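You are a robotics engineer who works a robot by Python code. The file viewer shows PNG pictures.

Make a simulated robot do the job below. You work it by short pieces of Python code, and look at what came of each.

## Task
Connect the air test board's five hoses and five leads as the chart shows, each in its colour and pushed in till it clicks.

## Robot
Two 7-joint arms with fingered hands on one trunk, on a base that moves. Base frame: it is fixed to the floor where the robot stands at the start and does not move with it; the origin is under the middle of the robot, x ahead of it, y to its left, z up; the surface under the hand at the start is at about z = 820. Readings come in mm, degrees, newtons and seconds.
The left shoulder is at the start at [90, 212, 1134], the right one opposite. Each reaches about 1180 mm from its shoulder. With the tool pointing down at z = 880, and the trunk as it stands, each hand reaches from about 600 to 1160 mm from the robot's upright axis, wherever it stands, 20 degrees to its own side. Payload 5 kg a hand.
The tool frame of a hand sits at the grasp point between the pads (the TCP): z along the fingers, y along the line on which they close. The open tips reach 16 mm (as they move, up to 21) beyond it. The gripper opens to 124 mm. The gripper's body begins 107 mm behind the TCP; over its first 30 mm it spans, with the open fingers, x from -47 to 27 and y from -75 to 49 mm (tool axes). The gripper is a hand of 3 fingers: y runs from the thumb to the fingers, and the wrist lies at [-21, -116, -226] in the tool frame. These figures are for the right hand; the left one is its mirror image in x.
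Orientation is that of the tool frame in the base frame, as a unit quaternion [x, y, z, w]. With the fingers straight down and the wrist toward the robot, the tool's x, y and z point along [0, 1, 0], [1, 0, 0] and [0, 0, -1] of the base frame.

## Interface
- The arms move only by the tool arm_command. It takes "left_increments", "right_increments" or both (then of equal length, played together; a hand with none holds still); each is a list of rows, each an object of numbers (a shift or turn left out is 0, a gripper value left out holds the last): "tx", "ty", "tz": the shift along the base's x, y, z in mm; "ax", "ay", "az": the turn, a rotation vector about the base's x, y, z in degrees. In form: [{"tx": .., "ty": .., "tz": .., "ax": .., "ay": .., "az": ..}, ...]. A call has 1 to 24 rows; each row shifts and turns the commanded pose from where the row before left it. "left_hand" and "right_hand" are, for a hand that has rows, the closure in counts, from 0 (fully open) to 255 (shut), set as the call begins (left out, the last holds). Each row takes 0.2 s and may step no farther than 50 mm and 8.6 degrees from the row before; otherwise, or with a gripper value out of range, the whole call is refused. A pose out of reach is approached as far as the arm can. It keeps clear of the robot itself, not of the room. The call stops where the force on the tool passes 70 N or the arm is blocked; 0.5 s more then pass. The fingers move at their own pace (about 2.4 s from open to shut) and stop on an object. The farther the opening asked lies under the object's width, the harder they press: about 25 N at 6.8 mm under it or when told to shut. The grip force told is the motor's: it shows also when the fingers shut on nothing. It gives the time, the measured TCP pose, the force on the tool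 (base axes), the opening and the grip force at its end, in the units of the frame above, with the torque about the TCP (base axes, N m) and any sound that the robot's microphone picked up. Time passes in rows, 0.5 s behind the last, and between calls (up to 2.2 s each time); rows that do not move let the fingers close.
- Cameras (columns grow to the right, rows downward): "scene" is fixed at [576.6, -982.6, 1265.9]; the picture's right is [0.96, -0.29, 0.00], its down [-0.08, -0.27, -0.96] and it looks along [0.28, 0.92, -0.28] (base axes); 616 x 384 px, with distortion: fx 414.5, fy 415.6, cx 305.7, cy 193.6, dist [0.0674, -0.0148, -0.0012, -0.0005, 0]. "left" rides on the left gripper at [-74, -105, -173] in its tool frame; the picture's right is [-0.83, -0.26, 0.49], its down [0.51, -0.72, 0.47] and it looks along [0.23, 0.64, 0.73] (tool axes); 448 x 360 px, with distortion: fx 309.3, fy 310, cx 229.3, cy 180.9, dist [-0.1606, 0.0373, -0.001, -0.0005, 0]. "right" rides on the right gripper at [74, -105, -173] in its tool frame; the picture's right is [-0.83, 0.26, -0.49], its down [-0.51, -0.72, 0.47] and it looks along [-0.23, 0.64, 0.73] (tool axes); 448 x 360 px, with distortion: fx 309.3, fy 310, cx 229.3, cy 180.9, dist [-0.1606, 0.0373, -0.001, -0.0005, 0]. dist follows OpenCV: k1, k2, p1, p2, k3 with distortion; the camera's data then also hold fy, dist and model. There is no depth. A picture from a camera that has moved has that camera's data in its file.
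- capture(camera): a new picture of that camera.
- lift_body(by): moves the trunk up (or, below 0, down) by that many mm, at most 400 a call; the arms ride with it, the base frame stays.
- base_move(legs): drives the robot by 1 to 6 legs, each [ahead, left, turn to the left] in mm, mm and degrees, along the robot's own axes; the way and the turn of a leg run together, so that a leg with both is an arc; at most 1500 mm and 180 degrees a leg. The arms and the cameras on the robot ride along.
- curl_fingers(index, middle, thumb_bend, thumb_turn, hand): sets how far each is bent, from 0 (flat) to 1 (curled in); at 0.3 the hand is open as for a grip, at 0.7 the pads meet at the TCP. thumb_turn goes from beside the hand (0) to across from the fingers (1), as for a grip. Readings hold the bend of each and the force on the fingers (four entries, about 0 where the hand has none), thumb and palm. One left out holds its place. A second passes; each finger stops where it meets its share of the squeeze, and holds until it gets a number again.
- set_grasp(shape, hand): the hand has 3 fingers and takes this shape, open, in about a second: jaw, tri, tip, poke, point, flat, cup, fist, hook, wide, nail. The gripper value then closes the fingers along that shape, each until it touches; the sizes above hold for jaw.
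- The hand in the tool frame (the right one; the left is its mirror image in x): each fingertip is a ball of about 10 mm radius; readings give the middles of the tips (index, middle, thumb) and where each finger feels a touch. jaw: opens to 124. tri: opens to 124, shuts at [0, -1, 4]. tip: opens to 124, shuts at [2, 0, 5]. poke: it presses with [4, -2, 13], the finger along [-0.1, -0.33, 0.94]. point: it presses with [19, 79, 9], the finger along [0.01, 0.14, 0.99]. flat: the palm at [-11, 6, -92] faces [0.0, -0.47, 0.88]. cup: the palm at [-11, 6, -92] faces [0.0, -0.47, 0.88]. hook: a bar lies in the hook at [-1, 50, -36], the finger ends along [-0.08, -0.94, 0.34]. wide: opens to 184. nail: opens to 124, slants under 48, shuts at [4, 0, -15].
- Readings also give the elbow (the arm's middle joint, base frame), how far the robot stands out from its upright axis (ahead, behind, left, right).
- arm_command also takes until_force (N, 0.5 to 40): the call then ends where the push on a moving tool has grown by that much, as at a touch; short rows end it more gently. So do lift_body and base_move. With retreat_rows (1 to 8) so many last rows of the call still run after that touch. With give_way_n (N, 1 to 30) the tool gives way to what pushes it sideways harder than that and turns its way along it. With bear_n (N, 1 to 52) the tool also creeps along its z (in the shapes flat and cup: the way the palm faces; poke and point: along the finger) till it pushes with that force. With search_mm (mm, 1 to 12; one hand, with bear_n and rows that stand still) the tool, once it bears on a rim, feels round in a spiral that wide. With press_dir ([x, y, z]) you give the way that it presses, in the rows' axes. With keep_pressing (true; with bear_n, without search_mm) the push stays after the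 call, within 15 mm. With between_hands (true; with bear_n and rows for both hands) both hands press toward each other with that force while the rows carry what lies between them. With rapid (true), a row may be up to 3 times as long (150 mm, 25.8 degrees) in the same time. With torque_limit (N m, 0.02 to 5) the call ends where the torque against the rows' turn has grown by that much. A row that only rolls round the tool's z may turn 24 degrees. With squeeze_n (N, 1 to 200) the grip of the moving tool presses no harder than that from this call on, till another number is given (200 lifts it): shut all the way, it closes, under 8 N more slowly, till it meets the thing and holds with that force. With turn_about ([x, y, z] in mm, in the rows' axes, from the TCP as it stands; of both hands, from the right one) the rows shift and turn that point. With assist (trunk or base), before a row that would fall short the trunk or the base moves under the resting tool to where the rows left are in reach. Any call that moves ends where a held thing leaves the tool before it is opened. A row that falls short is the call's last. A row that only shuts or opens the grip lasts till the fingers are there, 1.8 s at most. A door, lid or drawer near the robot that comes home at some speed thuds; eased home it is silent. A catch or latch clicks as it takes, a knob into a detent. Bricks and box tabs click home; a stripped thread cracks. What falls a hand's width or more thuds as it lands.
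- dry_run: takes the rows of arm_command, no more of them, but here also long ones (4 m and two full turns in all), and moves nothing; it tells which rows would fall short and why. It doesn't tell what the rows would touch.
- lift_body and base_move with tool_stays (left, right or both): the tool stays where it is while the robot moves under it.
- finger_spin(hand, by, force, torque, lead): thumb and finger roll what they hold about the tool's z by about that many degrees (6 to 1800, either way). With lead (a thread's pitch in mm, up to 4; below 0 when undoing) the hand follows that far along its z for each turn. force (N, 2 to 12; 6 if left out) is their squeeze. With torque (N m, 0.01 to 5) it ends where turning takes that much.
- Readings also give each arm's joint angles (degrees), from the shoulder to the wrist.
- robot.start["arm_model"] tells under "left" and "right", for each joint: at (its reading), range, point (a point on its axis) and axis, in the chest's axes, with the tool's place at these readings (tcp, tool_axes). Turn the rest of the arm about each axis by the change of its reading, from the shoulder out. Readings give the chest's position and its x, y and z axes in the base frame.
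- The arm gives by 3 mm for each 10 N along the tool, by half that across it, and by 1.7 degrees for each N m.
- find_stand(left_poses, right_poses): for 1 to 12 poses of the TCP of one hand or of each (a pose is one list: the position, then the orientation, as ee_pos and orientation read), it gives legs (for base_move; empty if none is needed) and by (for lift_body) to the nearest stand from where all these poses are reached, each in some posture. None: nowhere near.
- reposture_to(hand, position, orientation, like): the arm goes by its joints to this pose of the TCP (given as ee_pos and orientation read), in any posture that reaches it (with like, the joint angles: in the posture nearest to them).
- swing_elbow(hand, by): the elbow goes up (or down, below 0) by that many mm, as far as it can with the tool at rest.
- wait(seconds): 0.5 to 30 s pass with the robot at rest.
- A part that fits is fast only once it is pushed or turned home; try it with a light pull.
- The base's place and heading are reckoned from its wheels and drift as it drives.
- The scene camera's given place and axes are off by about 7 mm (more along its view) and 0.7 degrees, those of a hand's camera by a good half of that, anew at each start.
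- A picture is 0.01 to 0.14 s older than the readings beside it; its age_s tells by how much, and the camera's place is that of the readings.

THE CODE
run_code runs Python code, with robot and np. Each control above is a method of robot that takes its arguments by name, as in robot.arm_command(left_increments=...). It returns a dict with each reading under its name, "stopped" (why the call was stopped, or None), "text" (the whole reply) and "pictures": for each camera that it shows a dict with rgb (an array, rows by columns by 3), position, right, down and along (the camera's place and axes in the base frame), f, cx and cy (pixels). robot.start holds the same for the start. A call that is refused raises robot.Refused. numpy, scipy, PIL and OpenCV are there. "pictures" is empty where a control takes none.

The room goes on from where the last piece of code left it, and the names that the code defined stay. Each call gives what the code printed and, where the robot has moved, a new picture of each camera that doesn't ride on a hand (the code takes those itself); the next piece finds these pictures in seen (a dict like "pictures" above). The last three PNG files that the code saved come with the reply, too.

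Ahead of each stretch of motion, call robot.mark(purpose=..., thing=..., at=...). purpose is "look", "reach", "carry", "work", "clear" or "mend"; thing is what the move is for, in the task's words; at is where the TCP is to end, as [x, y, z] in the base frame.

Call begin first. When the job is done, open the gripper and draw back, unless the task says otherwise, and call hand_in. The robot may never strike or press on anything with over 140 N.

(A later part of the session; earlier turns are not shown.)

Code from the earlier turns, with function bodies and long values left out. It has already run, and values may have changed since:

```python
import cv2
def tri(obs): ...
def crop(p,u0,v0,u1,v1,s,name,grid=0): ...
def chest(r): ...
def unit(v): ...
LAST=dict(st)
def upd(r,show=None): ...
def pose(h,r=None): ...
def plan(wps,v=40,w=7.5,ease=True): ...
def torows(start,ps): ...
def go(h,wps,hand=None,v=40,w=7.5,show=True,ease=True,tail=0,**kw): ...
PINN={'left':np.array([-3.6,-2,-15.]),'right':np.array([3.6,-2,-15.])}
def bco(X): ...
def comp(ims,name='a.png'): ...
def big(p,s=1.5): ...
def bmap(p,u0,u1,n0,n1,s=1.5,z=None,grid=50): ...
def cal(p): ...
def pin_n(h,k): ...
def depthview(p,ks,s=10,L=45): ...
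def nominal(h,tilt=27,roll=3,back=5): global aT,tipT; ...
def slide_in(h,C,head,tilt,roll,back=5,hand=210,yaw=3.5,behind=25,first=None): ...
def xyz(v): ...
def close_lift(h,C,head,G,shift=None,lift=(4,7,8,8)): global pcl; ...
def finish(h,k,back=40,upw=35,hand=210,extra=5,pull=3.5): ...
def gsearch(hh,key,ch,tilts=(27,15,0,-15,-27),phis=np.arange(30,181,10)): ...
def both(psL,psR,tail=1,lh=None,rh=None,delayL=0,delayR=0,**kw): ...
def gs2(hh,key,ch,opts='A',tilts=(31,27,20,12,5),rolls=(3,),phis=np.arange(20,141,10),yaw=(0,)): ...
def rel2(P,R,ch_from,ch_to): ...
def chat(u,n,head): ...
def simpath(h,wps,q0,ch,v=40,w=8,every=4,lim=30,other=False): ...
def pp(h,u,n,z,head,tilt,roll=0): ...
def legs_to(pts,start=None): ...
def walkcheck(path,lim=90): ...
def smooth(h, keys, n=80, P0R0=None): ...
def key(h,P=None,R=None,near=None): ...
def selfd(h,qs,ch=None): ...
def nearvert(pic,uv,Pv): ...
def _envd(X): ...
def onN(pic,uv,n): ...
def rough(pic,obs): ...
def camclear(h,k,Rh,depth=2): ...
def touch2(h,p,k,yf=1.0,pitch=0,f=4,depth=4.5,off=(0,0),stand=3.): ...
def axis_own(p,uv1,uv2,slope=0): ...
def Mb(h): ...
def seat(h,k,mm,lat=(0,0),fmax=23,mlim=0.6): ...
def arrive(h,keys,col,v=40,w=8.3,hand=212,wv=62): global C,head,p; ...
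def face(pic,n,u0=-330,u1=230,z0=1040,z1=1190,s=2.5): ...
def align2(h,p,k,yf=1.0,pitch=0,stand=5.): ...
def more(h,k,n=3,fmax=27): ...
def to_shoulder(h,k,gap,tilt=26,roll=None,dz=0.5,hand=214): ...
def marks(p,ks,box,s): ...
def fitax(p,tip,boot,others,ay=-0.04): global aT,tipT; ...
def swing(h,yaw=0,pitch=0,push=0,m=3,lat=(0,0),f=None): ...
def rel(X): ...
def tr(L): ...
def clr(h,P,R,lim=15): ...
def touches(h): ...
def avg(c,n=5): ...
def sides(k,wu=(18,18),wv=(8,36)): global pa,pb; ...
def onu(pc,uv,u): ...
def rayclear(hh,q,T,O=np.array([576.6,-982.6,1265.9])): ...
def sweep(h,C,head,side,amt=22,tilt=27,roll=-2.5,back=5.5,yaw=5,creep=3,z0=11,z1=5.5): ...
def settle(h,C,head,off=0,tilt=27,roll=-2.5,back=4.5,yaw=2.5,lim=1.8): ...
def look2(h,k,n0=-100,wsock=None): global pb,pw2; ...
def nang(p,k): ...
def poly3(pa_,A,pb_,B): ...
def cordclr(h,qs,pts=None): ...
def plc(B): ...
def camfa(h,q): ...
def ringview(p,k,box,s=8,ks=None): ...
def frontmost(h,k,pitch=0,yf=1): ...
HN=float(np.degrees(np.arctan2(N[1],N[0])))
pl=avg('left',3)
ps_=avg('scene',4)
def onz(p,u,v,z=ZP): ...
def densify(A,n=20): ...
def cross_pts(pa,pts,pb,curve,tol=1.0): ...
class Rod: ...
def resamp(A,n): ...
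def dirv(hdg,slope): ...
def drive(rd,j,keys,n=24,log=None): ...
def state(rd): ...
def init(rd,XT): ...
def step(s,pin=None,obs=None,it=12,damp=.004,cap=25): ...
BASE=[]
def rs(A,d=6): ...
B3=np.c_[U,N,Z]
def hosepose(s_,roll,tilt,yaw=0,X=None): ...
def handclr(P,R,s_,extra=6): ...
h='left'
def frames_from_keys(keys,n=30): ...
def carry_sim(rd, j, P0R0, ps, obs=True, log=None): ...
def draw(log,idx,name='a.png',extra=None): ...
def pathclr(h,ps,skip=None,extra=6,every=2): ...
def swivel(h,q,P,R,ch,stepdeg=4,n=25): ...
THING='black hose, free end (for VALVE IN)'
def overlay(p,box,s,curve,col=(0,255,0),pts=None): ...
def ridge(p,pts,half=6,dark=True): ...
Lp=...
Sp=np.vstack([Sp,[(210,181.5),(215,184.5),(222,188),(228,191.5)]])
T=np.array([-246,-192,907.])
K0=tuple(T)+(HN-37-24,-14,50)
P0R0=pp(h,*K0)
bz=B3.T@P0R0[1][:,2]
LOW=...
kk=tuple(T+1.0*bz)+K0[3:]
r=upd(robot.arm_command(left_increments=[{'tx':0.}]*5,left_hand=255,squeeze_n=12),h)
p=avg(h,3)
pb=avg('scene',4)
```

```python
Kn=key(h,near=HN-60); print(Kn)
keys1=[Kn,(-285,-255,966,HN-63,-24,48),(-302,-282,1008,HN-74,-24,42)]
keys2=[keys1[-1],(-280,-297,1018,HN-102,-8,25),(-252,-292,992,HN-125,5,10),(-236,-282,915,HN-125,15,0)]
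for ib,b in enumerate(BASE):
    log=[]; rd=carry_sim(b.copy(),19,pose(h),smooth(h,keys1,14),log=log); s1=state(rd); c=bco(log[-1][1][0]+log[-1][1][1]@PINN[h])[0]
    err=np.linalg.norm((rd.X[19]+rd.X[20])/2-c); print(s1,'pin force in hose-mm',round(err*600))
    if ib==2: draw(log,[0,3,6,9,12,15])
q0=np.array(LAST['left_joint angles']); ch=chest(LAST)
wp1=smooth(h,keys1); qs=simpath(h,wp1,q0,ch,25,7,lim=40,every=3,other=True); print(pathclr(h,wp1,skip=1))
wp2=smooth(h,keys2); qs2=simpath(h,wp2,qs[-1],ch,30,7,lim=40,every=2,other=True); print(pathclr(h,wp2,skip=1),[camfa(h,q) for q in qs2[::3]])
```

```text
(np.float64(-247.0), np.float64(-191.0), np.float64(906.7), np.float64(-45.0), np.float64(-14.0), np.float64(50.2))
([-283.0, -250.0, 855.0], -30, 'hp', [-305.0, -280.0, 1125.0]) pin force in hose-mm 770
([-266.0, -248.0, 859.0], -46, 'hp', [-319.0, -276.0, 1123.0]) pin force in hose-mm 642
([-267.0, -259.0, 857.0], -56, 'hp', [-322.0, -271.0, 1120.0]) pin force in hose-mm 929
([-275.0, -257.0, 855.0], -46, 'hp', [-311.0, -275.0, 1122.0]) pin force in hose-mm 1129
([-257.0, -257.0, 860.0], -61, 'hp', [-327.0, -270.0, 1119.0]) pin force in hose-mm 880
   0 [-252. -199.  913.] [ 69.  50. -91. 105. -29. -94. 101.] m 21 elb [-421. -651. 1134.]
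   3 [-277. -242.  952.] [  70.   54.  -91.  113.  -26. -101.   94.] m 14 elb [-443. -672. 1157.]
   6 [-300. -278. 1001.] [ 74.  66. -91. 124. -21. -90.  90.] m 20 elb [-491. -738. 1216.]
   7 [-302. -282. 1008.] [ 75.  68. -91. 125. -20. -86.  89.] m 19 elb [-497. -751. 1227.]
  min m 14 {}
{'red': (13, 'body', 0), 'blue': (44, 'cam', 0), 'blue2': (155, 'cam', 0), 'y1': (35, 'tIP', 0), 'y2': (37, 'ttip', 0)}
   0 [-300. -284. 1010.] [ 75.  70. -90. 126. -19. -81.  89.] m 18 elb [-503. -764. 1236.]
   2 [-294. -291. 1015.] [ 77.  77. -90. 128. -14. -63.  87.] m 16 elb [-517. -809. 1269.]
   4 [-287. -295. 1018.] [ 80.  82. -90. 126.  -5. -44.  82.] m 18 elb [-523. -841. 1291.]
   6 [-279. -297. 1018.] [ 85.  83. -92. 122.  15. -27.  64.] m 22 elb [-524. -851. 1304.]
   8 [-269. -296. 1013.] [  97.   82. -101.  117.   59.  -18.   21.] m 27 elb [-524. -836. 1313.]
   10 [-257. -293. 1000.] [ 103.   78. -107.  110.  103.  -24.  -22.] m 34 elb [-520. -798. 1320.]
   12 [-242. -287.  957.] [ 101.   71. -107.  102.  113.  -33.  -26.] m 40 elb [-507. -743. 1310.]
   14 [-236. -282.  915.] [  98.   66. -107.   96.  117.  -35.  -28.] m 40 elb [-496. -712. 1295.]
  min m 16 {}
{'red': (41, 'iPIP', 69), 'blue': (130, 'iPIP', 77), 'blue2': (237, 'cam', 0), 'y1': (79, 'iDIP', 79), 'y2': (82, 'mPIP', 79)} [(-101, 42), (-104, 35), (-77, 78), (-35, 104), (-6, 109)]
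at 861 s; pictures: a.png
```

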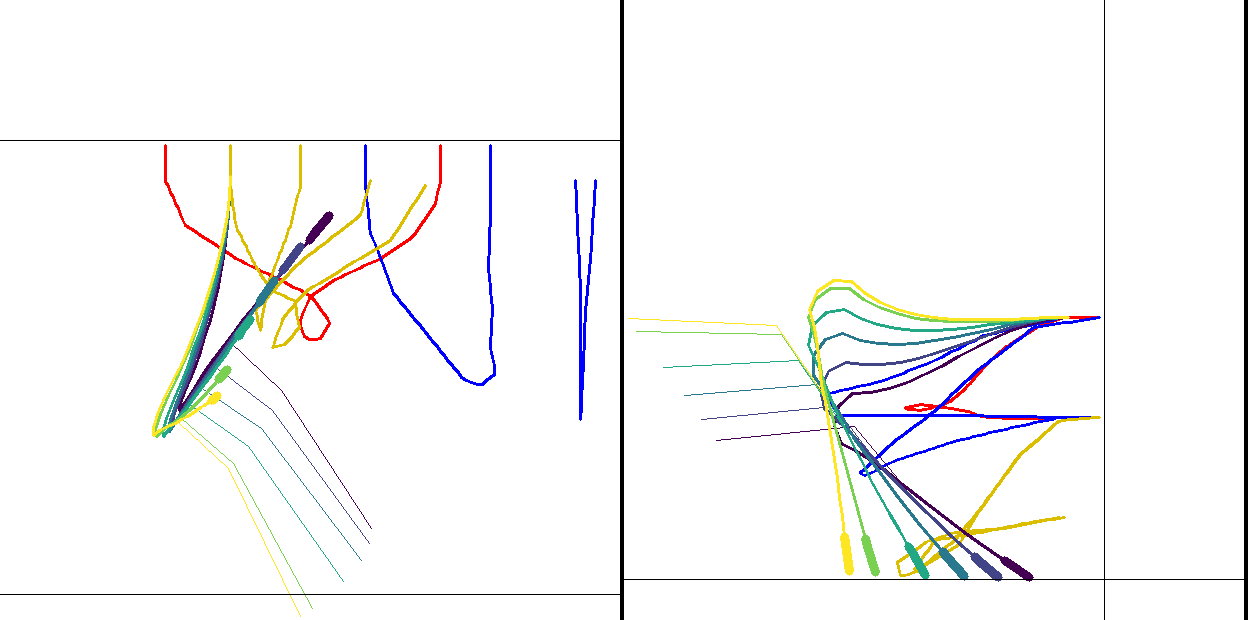

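```python
robot.mark(purpose='carry',thing=THING,at=list(map(float,pp(h,*keys2[-1])[0])))
r=go(h,wp1,v=16,w=5,until_force=3.5,tail=1)
p=avg(h,3); pb=avg('scene',4)
comp([big(p,2.6)],'a.png'); comp([crop(pb,130,90,290,225,7,'tmp.jpg',10)],'b.png')
```

```text
t 867.4 stop None P [511.2, 603.4, 1001.7] F [0.7, -0.7, -0.6] M [0.01, 0.02, 0.0] open 0.0 grip 12.1
   q [73.9, 67.9, -89.8, 125.1, -20.4, -86.6, 88.2] elb [4.2, 652.3, 1222.8] tips [[-6.6, 7.3, -13.9], [13.1, -3.0, -70.9], [-3.4, -13.5, -16.0]] ff [0.0, 0.0, 0.0, 0.1, 0.1, 0.1]
    ["left joints allow a turn about the tool's z of: [290.0, -200.0]"]
at 869 s; pictures: scene, a.png, b.png
```

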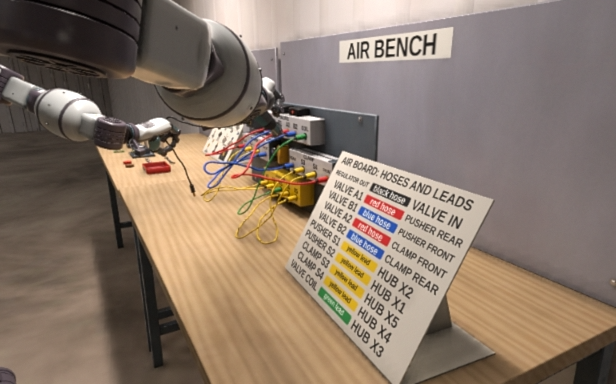

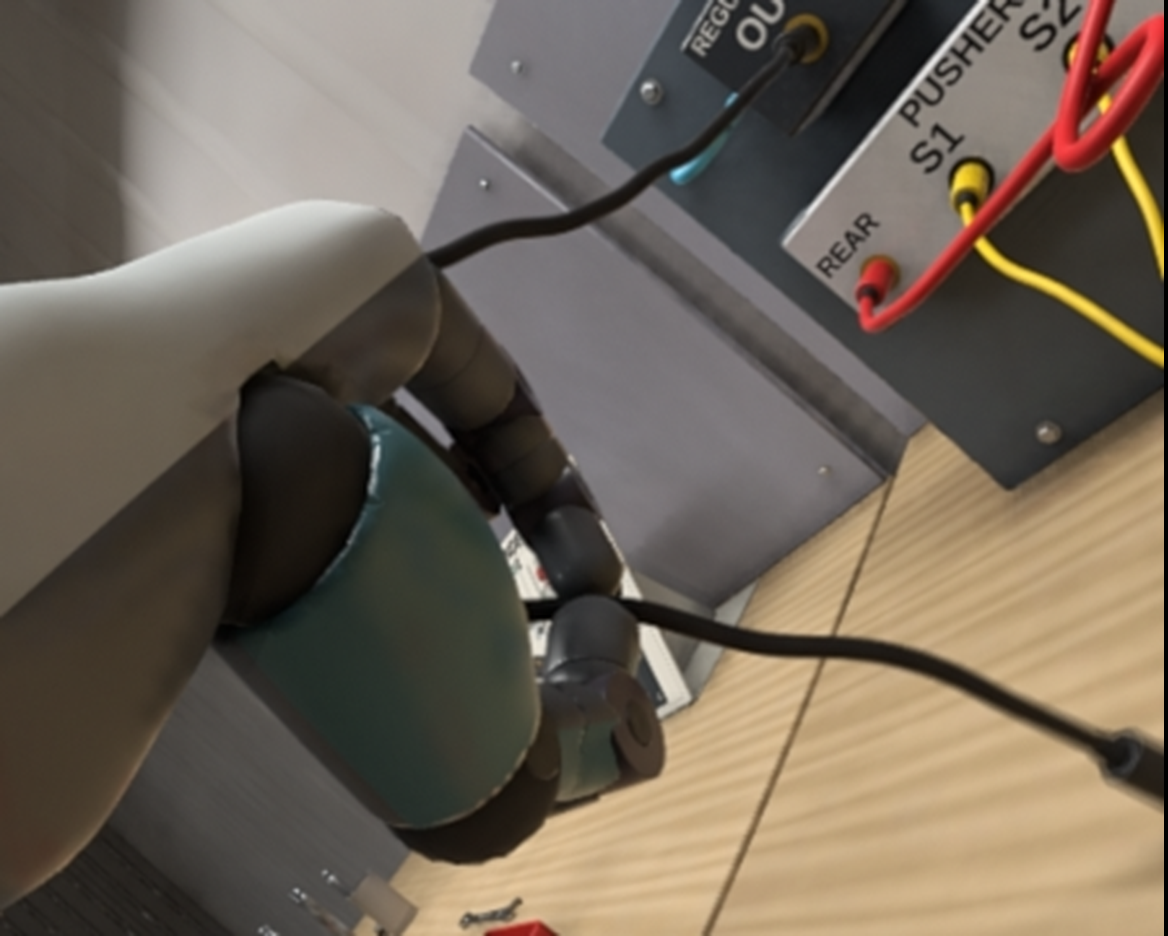

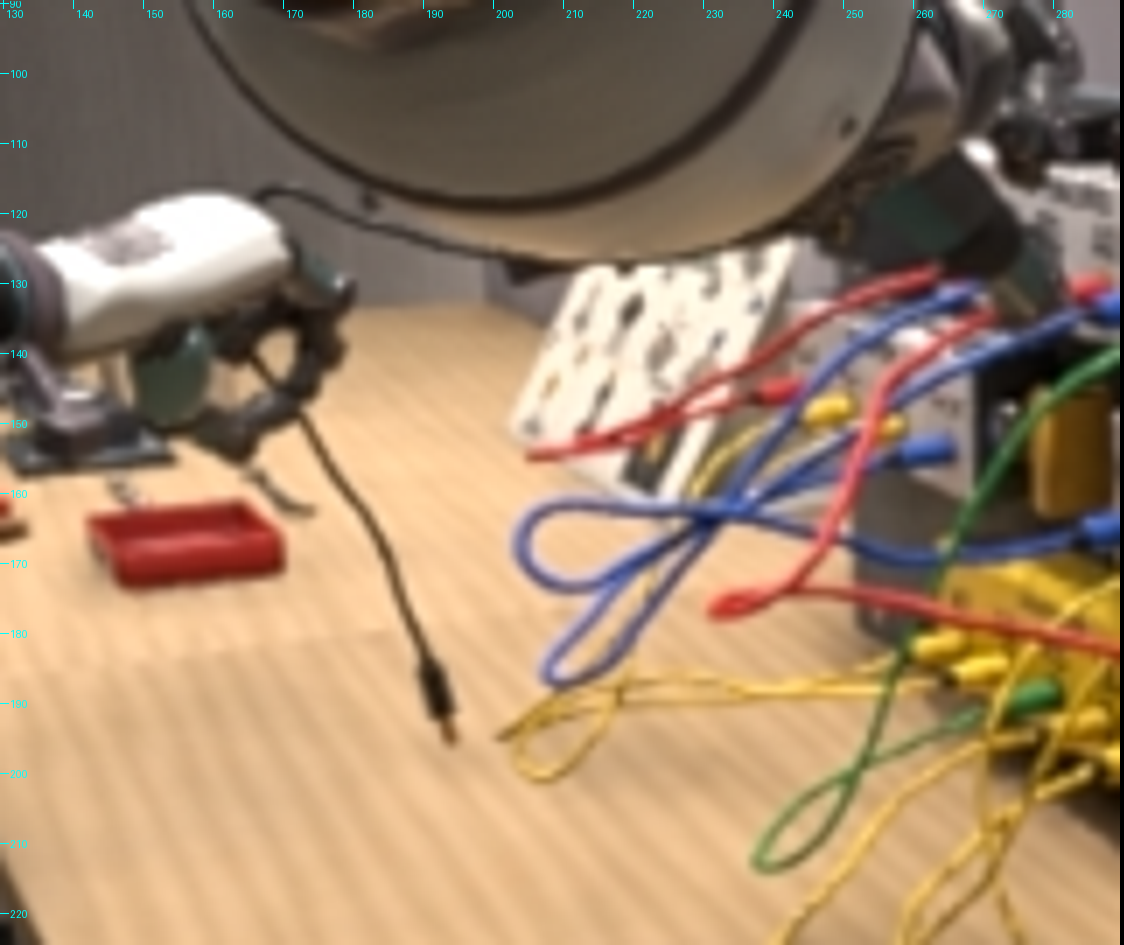

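```python
Kn=key(h,near=HN-74); P1R1=pose(h)
keys2=[Kn,(-285,-297,1024,HN-100,-6,25),(-255,-295,995,HN-122,12,10),(-228,-285,925,HN-122,22,2),(-222,-280,888,HN-120,22,-2)]
ST=[]
for ib,b in enumerate(BASE):
    log=[]; rd=carry_sim(b.copy(),19,pp(h,*keys1[0]),smooth(h,keys1,12)+smooth(h,keys2,20),log=log); s1=state(rd); c=bco(log[-1][1][0]+log[-1][1][1]@PINN[h])[0]
    err=np.linalg.norm((rd.X[19]+rd.X[20])/2-c); ST.append(rd.copy())
    for i in range(25): rd.step()
    print(s1,'force',round(err*600),'free',state(rd))
    if ib==2: log.append((rd.X.copy(),log[-1][1])); draw(log,[12,16,20,24,28,33,34])
q0=np.array(LAST['left_joint angles']); ch=chest(LAST)
wp2=smooth(h,keys2); qs2=simpath(h,wp2,q0,ch,30,6,lim=40,every=2,other=True); print(pathclr(h,wp2,skip=1),[camfa(h,q) for q in qs2[::3]])
ps=plan([pose(h)]+wp2,30,6); rows=torows(pose(h),ps); print(len(rows),robot.dry_run(left_increments=rows)['text'][:300])
```

```text
([-87.0, -329.0, 829.0], -108, 'hp', [-318.0, -234.0, 951.0]) force 771 free ([-90.0, -310.0, 835.0], -113, 'hp', [-319.0, -254.0, 981.0])
([-92.0, -346.0, 834.0], -116, 'hp', [-319.0, -223.0, 940.0]) force 587 free ([-94.0, -331.0, 834.0], -124, 'hp', [-325.0, -221.0, 941.0])
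([-96.0, -349.0, 832.0], -118, 'hp', [-316.0, -221.0, 940.0]) force 1155 free ([-120.0, -261.0, 836.0], -119, 'hp', [-349.0, -216.0, 960.0])
([-92.0, -337.0, 829.0], -112, 'hp', [-316.0, -229.0, 949.0]) force 1768 free ([-126.0, -222.0, 842.0], -99, 'hp', [-330.0, -256.0, 1008.0])
([-98.0, -356.0, 835.0], -121, 'hp', [-315.0, -217.0, 935.0]) force 1061 free ([-110.0, -173.0, 840.0], -87, 'hp', [-330.0, -240.0, 974.0])
   0 [-298. -284. 1011.] [ 74.  70. -90. 126. -19. -83.  88.] m 18 elb [-501. -762. 1233.]
   2 [-296. -289. 1018.] [ 76.  76. -89. 128. -15. -67.  88.] m 16 elb [-514. -801. 1263.]
   4 [-292. -294. 1022.] [ 79.  80. -89. 127.  -8. -51.  84.] m 17 elb [-521. -833. 1286.]
   6 [-287. -297. 1024.] [ 82.  83. -89. 125.   4. -35.  76.] m 19 elb [-524. -852. 1301.]
   8 [-282. -297. 1023.] [ 87.  84. -92. 120.  28. -23.  54.] m 24 elb [-524. -854. 1309.]
   10 [-274. -297. 1018.] [  97.   82. -100.  115.   72.  -18.   12.] m 29 elb [-524. -838. 1316.]
   12 [-264. -296. 1007.] [  99.   79. -103.  109.  108.  -24.  -23.] m 35 elb [-521. -810. 1316.]
   14 [-247. -293.  981.] [  97.   74. -102.  102.  120.  -33.  -30.] m 42 elb [-513. -768. 1306.]
   16 [-229. -285.  928.] [  94.   67. -102.   95.  125.  -36.  -31.] m 39 elb [-499. -723. 1286.]
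   18 [-222. -280.  888.] [  94.   64. -106.   93.  122.  -35.  -26.] m 41 elb [-488. -697. 1278.]
  min m 16 {}
{'red': (40, 'iPIP', 63), 'blue': (124, 'iPIP', 74), 'blue2': (236, 'cam', 0), 'y1': (52, 'mPIP', 79), 'y2': (59, 'mPIP', 79)} [(-100, 44), (-105, 30), (-89, 63), (-57, 93), (-20, 108), (1, 109), (-4, 109)]
19 every row is in reach
left fingertips at the last pose, as now bent (base frame): [[539.0, 514.0, 887.0], [542.0, 555.0, 933.0], [520.0, 523.0, 888.0]]
at 869 s; pictures: scene, a.png
```

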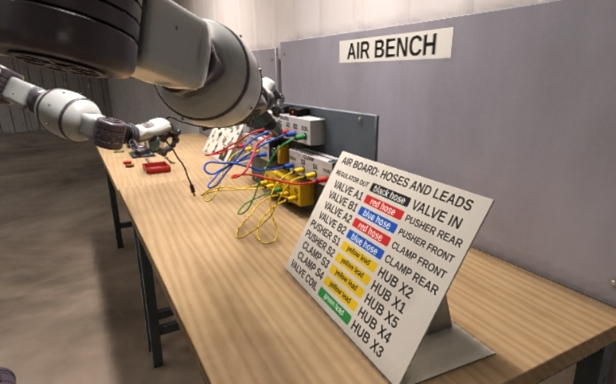

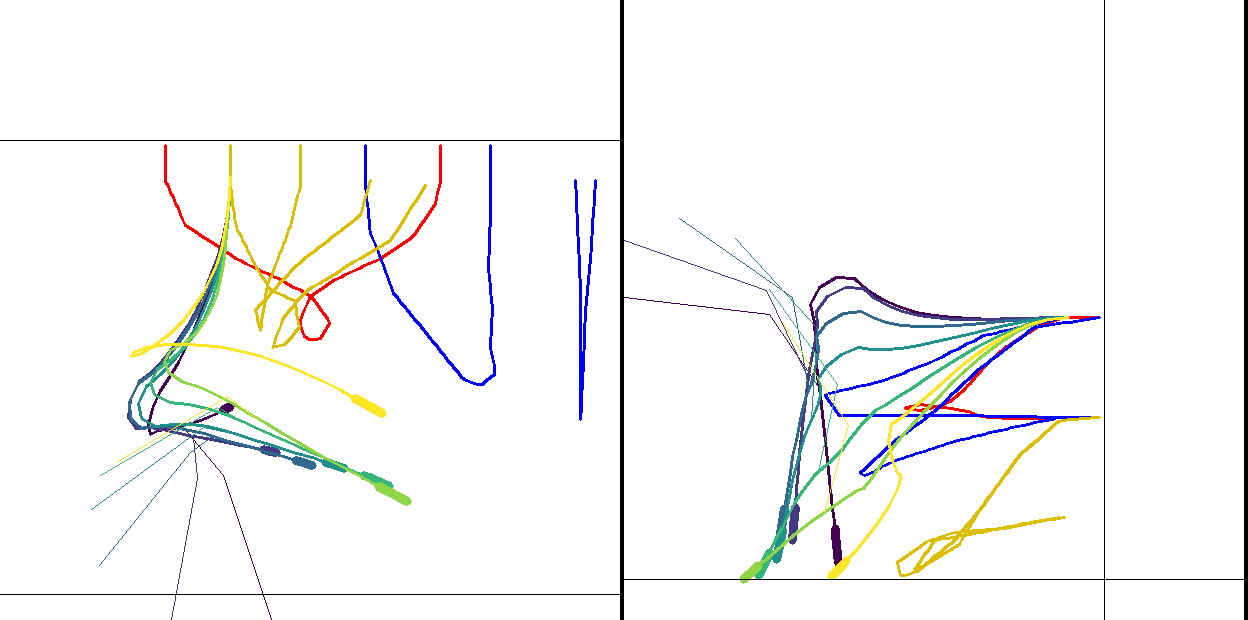

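```python
keys2=[Kn,(-285,-297,1024,HN-100,-6,25),(-255,-295,995,HN-120,12,10),(-228,-285,925,HN-120,24,2),(-218,-276,872,HN-118,26,-2.5)]
wp2=smooth(h,keys2)
r=go(h,wp2,v=26,w=5.5,tail=2)
p=avg(h,3); pb=avg('scene',4)
comp([big(p,2.6)],'a.png'); comp([crop(pb,110,100,290,245,6,'tmp.jpg',10)],'b.png')
```

```text
t 874.0 stop None P [535.8, 515.1, 856.0] F [-0.4, 0.0, 0.4] M [0.03, -0.01, -0.02] open 0.0 grip 11.9
   q [88.4, 63.0, -100.7, 89.4, 125.2, -36.8, -26.9] elb [62.6, 655.5, 1255.1] tips [[-7.4, 6.2, -13.7], [13.1, -3.0, -70.9], [-3.4, -13.5, -16.0]] ff [0.0, 0.0, 0.1, 0.0, 0.0, 0.0]
    ["left joints allow a turn about the tool's z of: [150.0, -200.0]"]
at 874 s; pictures: scene, a.png, b.png
```

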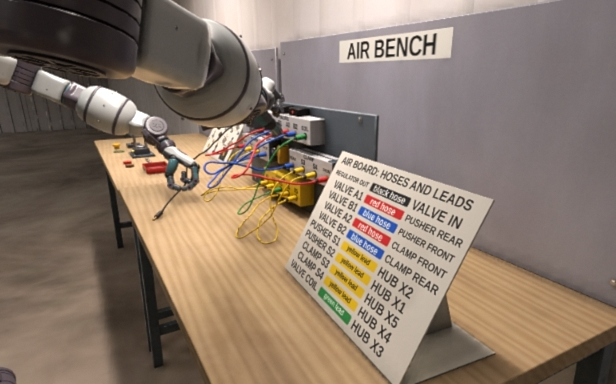

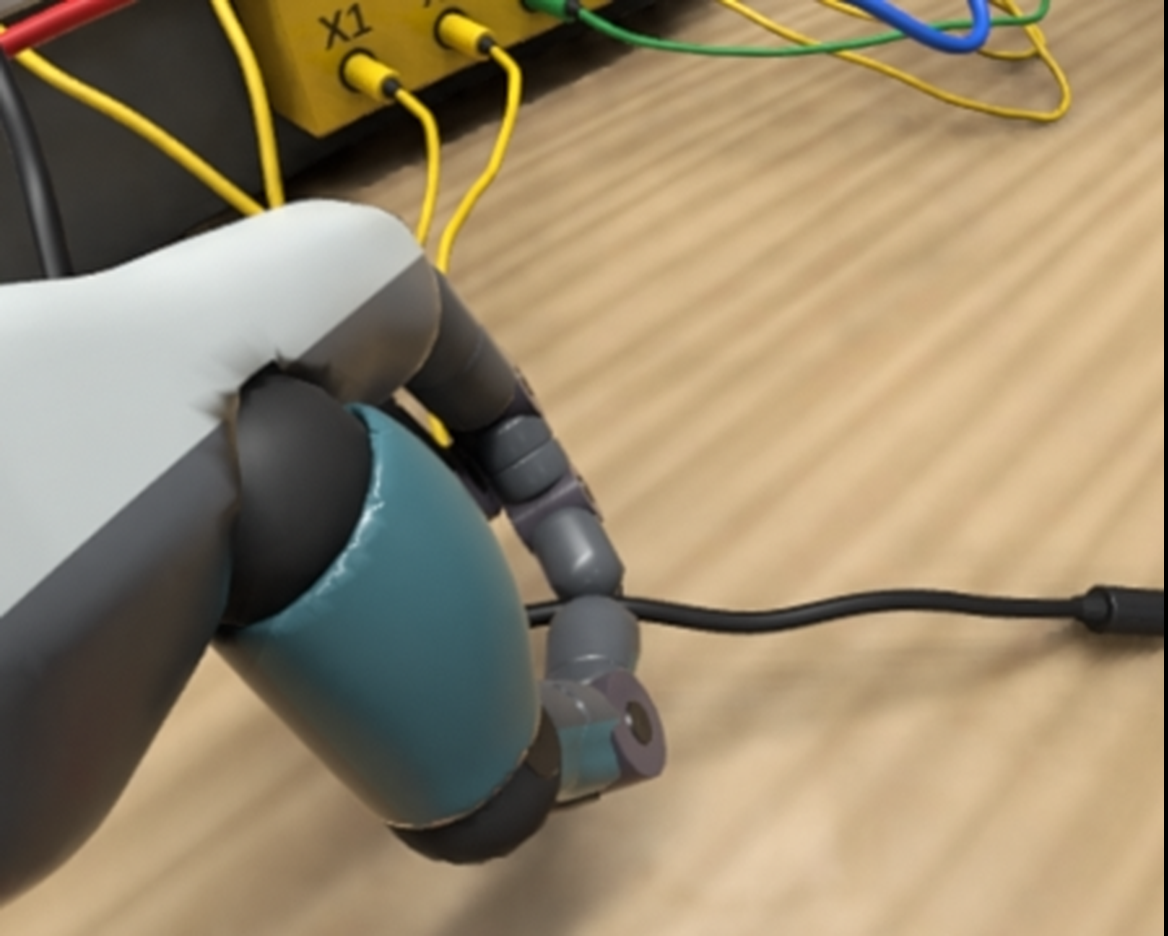

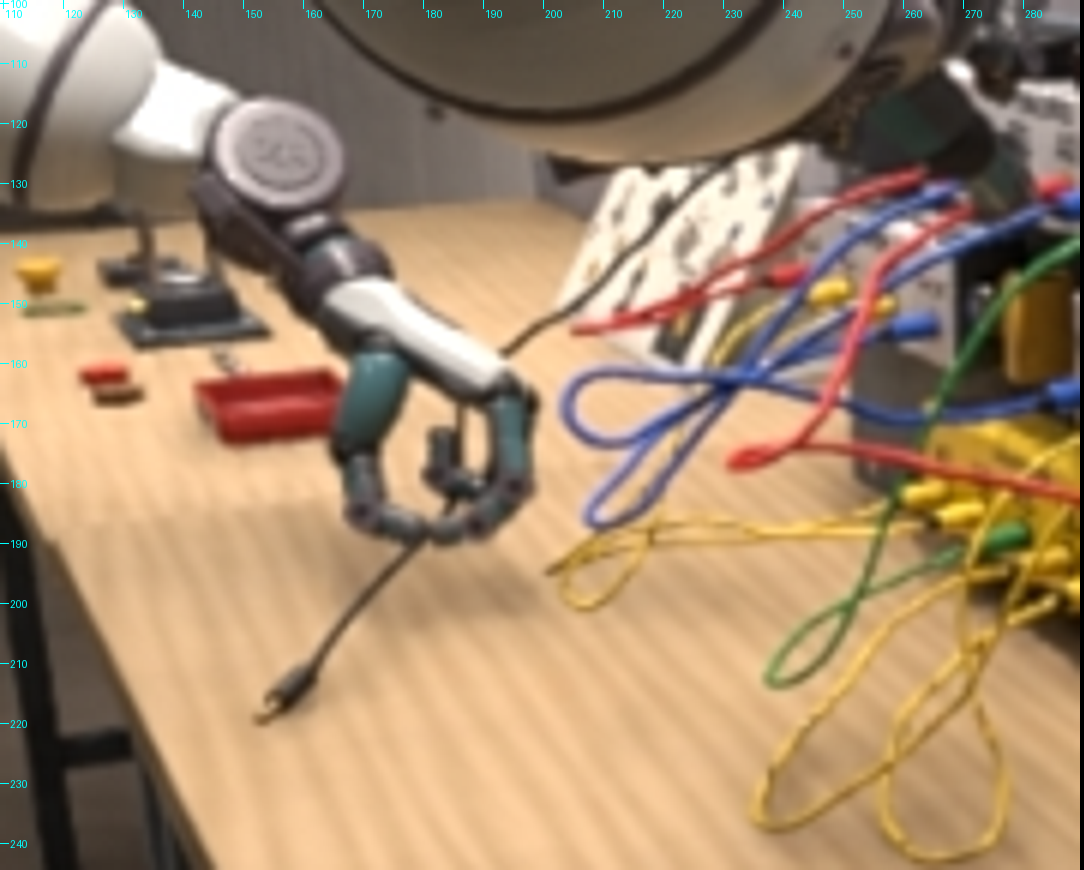

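```python
print([onz(pb,*x) for x in[(161,211.5),(157.5,215),(153,219)]], onz(p,420,235,830))
for i in range(3): print(bco(tri([(cal(p),418,234),(cal(pb),161,211.3)])[0])[0].round(1)); break
def reaction(rd,T):
    rd=rd.copy(); rd.mu=0.; X0=rd.X[-2].copy(); Wm=np.diag([30.,30,0])
    for t in np.r_[np.linspace(.2,1,5),[1]*10]:
        rd.step(pin=[(rd.N+1,X0*(1-t)+np.r_[T,0]*t,Wm)])
    f=Wm@(np.r_[T,0]-rd.X[-2]); return rd,round(float(np.linalg.norm(f)/max(rd.Nf.sum(),1)),2)
for T in[(-90,-360),(-60,-330),(-90,-300),(-130,-290),(-130,-350),(-150,-400),(-60,-400),(-200,-410),(-160,-85)]:
    out=[reaction(s_,T) for s_ in (ST if T[1]<-100 else BASE)]; print(T,[o[1] for o in out],[state(o[0])[1] for o in out],out[1][0].X[19:21].mean(0).round(),out[2][0].X[19:21].mean(0).round())
```

```text
[array([-129. , -366.7,  828. ]), array([ -99.2, -382.9,  828. ]), array([ -67.6, -401.8,  828. ])] [-109.1 -370.9  830. ]
[-112.6 -369.1  834. ]
(-90, -360) [1.16, 1.38, 5.22, 505.46, 337.28] [-124, -129, -136, -131, -136] [-211. -271.  890.] [-203. -254.  899.]
(-60, -330) [1.19, 1.4, 4.72, 492.22, 330.41] [-115, -120, -127, -122, -127] [-194. -260.  889.] [-188. -243.  898.]
(-90, -300) [0.44, 0.43, 1.53, 5.74, 8.67] [-106, -113, -123, -116, -122] [-226. -248.  890.] [-219. -228.  901.]
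(-130, -290) [0.33, 0.44, 0.74, 1.89, 1.93] [-104, -112, -124, -116, -124] [-262. -242.  895.] [-252. -219.  907.]
(-130, -350) [0.52, 0.53, 2.08, 8.44, 35.48] [-122, -129, -139, -132, -138] [-247. -263.  891.] [-236. -244.  900.]
(-150, -400) [1.11, 1.33, 5.78, 529.58, 346.8] [-138, -144, -151, -146, -151] [-244. -284.  892.] [-232. -268.  900.]
(-60, -400) [8.16, 21.96, 633.53, 720.15, 525.71] [-132, -136, -140, -136, -139] [-174. -291.  896.] [-172. -276.  907.]
(-200, -410) [0.8, 0.98, 4.21, 521.74, 333.21] [-147, -153, -161, -155, -160] [-275. -282.  892.] [-259. -267.  900.]
(-160, -85) [0.25, 0.47, 0.33, 0.48, 0.65] [-33, -39, -44, -38, -44] [-244. -192.  900.] [-247. -180.  922.]
at 874 s; pictures: none, as the robot has not moved
```

```python
for n_ in(-275,-305,-335,-365):
    for u_ in(-130,-165,-200,-240):
        out=[reaction(s_,(u_,n_)) for s_ in ST[:4]]; print((u_,n_),[o[1] for o in out],[state(o[0])[1] for o in out],out[1][0].X[19:21].mean(0).round(),out[2][0].X[19:21].mean(0).round(),out[1][0].X[13].round(), round(out[1][0].X[-2,2]))
```

```text
(-130, -275) [0.33, 0.46, 0.63, 1.55] [-99, -107, -119, -111] [-264. -238.  897.] [-255. -215.  910.] [-360. -223.  969.] 833
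(-165, -275) [0.36, 0.54, 0.52, 1.03] [-98, -109, -123, -114] [-293. -236.  905.] [-280. -210.  918.] [-380. -219.  987.] 833
(-200, -275) [0.34, 0.57, 0.52, 0.81] [-97, -111, -128, -117] [-319. -234.  917.] [-303. -206.  928.] [-395. -217. 1008.] 833
(-240, -275) [0.25, 0.53, 0.51, 0.64] [-85, -113, -135, -123] [-345. -236.  935.] [-326. -205.  943.] [-404. -219. 1038.] 835
(-130, -305) [0.34, 0.42, 0.91, 2.41] [-108, -116, -128, -121] [-259. -247.  894.] [-248. -224.  905.] [-357. -218.  960.] 833
(-165, -305) [0.35, 0.53, 0.65, 1.45] [-109, -119, -133, -124] [-288. -243.  899.] [-273. -218.  910.] [-378. -211.  973.] 833
(-200, -305) [0.34, 0.57, 0.57, 1.05] [-111, -122, -139, -129] [-314. -239.  907.] [-295. -212.  916.] [-395. -205.  990.] 833
(-240, -305) [0.26, 0.57, 0.56, 0.81] [-112, -127, -147, -136] [-342. -235.  919.] [-318. -205.  924.] [-410. -200. 1012.] 833
(-130, -335) [0.42, 0.44, 1.51, 4.8] [-118, -125, -135, -129] [-252. -257.  892.] [-240. -236.  901.] [-349. -215.  952.] 833
(-165, -335) [0.37, 0.47, 0.99, 2.44] [-120, -128, -141, -133] [-280. -253.  895.] [-264. -230.  904.] [-370. -207.  962.] 833
(-200, -335) [0.35, 0.58, 0.75, 1.6] [-122, -132, -147, -138] [-306. -247.  900.] [-285. -223.  906.] [-389. -198.  973.] 833
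(-240, -335) [0.28, 0.59, 0.65, 1.16] [-128, -138, -156, -145] [-333. -240.  905.] [-306. -214.  909.] [-405. -187.  985.] 832
(-130, -365) [0.67, 0.72, 2.9, 21.2] [-127, -133, -142, -136] [-242. -269.  891.] [-231. -251.  899.] [-338. -216.  945.] 834
(-165, -365) [0.45, 0.5, 1.91, 5.92] [-129, -136, -147, -140] [-269. -265.  892.] [-255. -246.  901.] [-359. -207.  952.] 833
(-200, -365) [0.38, 0.5, 1.36, 3.15] [-133, -141, -153, -146] [-295. -259.  894.] [-276. -239.  901.] [-377. -198.  960.] 833
(-240, -365) [0.32, 0.54, 1.01, 2.06] [-139, -148, -162, -153] [-320. -250.  894.] [-295. -231.  901.] [-392. -181.  963.] 832
at 874 s; pictures: none, as the robot has not moved
```

```python
Kn=key(h,near=HN-118); keys3=[Kn,(-255,-257,886,HN-122,22,-2.5),(-286,-240,902,HN-126,17,-2.5)]
wp3=smooth(h,keys3); q0=np.array(LAST['left_joint angles']); qs3=simpath(h,wp3,q0,chest(LAST),20,5,lim=40,every=3,other=True); print(pathclr(h,wp3,skip=1))
robot.mark(purpose='carry',thing=THING,at=list(map(float,wp3[-1][0])))
r=go(h,wp3,v=20,w=5,tail=1)
p1=avg(h,2); pb1=avg('scene',3)
r=upd(robot.arm_command(left_increments=[{'tx':0.}]*3,left_hand=212),h)
p=avg(h,3); pb=avg('scene',4)
comp([big(p1,1.6),big(p,1.6)],'a.png'); comp([crop(x,130,130,250,235,6,'tmp.jpg',10) for x in(pb1,pb)],'b.png')
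```

```text
0 [-229. -272.  874.] [  89.   63. -100.   89.  125.  -38.  -28.] m 39 elb [-483. -693. 1257.]
   3 [-267. -250.  892.] [ 91.  62. -99.  84. 124. -43. -34.] m 40 elb [-481. -684. 1264.]
   5 [-286. -240.  902.] [ 92.  62. -99.  82. 123. -45. -37.] m 41 elb [-480. -680. 1269.]
  min m 39 {}
{'red': (51, 'body', 0), 'blue': (132, 'iPIP', 0), 'blue2': (299, 'iPIP', 0), 'y1': (36, 'mPIP', 0), 'y2': (43, 'mPIP', 12)}
t 875.5 stop None P [555.2, 586.5, 887.3] F [-0.3, -0.8, -0.5] M [0.02, -0.02, 0.05] open 0.0 grip 12.2
   q [92.5, 61.7, -99.4, 82.3, 123.3, -45.2, -37.0] elb [78.9, 657.0, 1267.1] tips [[-7.4, 6.2, -13.7], [13.1, -3.0, -70.9], [-4.0, -12.7, -16.1]] ff [0.0, 0.0, 0.1, 0.1, 0.0, 0.0]
    ["left joints allow a turn about the tool's z of: [130.0, -200.0]"]
t 877.0 stop None P [555.2, 586.2, 887.1] F [0.0, 0.2, -0.3] M [0.0, 0.0, 0.0] open 21.4 grip 0.1
   q [92.6, 61.6, -99.5, 82.3, 123.2, -45.2, -36.9] elb [78.9, 657.0, 1267.1] tips [[-4.6, 20.9, -15.4], [12.9, -3.8, -57.4], [-3.0, -21.1, -16.8]] ff [0.0, 0.1, 0.0, 0.0, 0.1, 0.0]
    ["left joints allow a turn about the tool's z of: [130.0, -200.0]"]
at 877 s; pictures: scene, a.png, b.png
```

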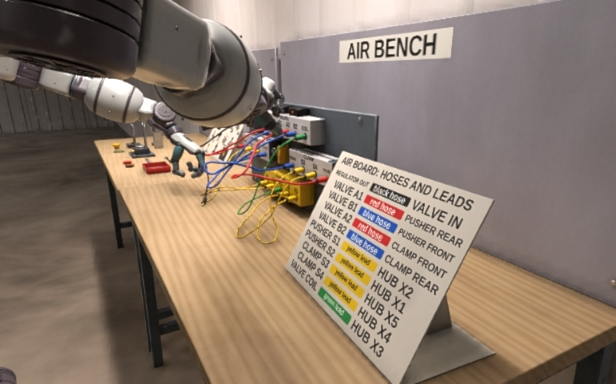

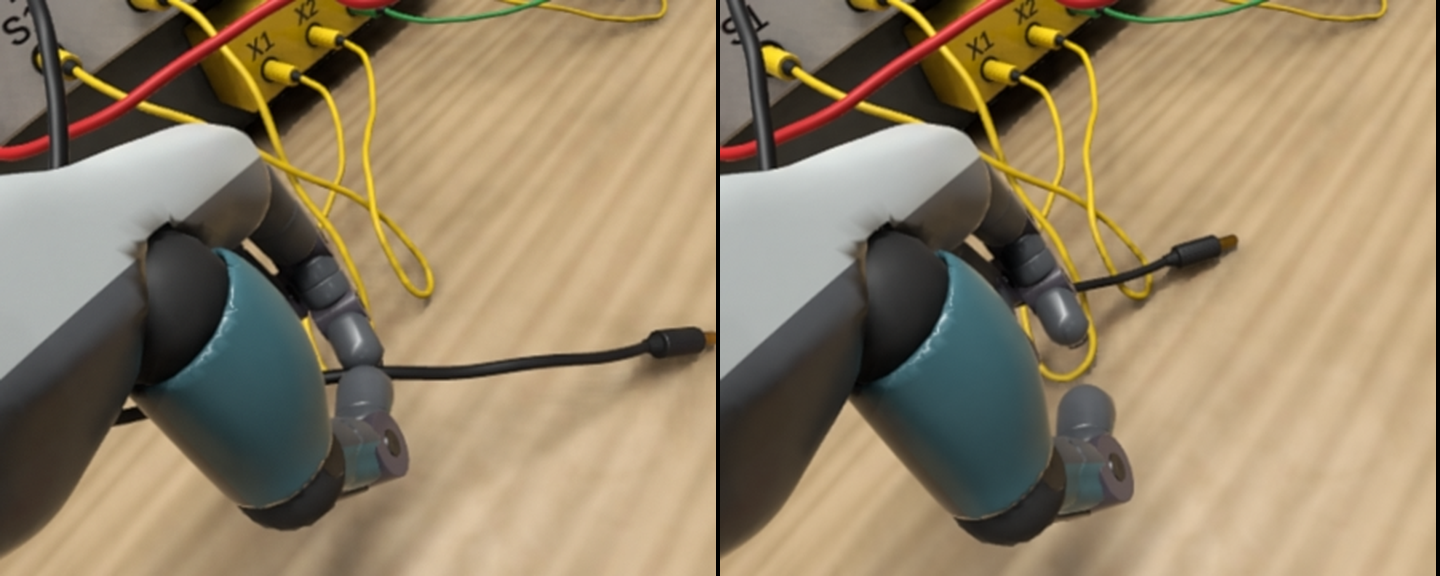

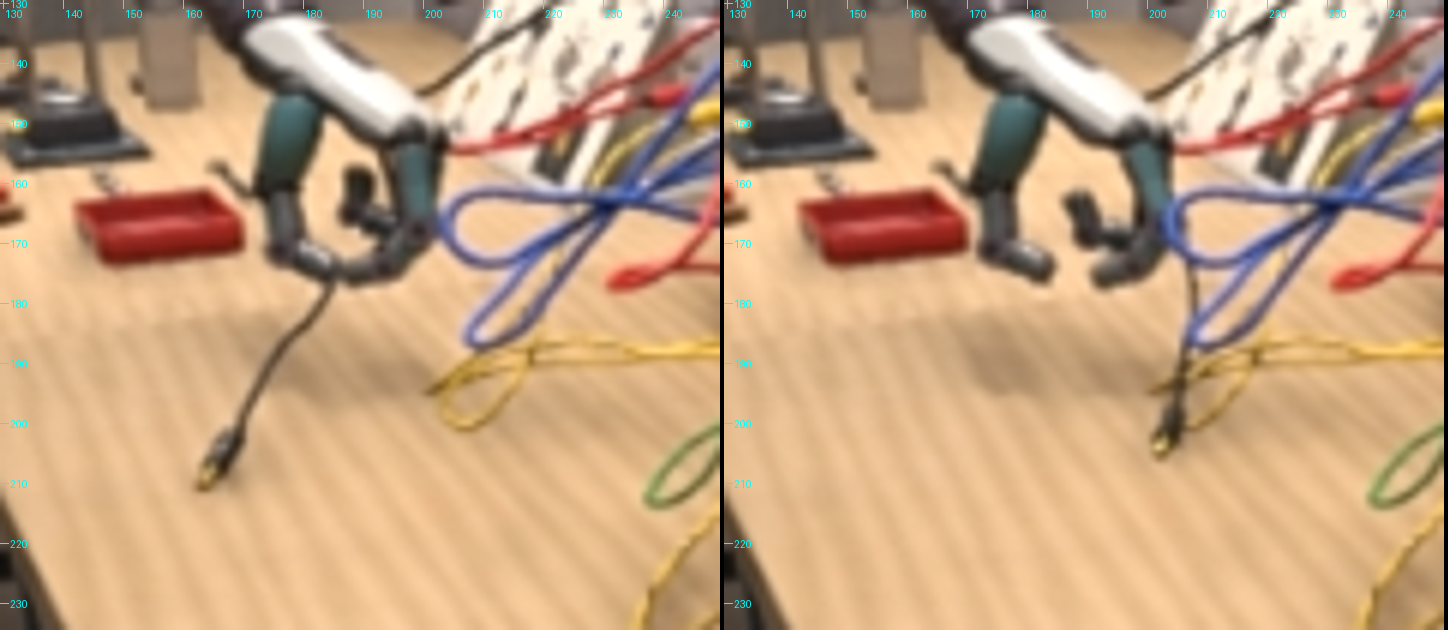

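```python
p=avg(h,4); pb=avg('scene',5)
comp([crop(p,190,90,350,230,8,'tmp.jpg',10)],'a.png'); comp([crop(pb,180,150,240,215,14,'tmp.jpg',10)],'b.png'); comp([bmap(p,-300,20,-360,-60,s=3)],'c.png')
```

```text
at 877 s; pictures: a.png, b.png, c.png
```

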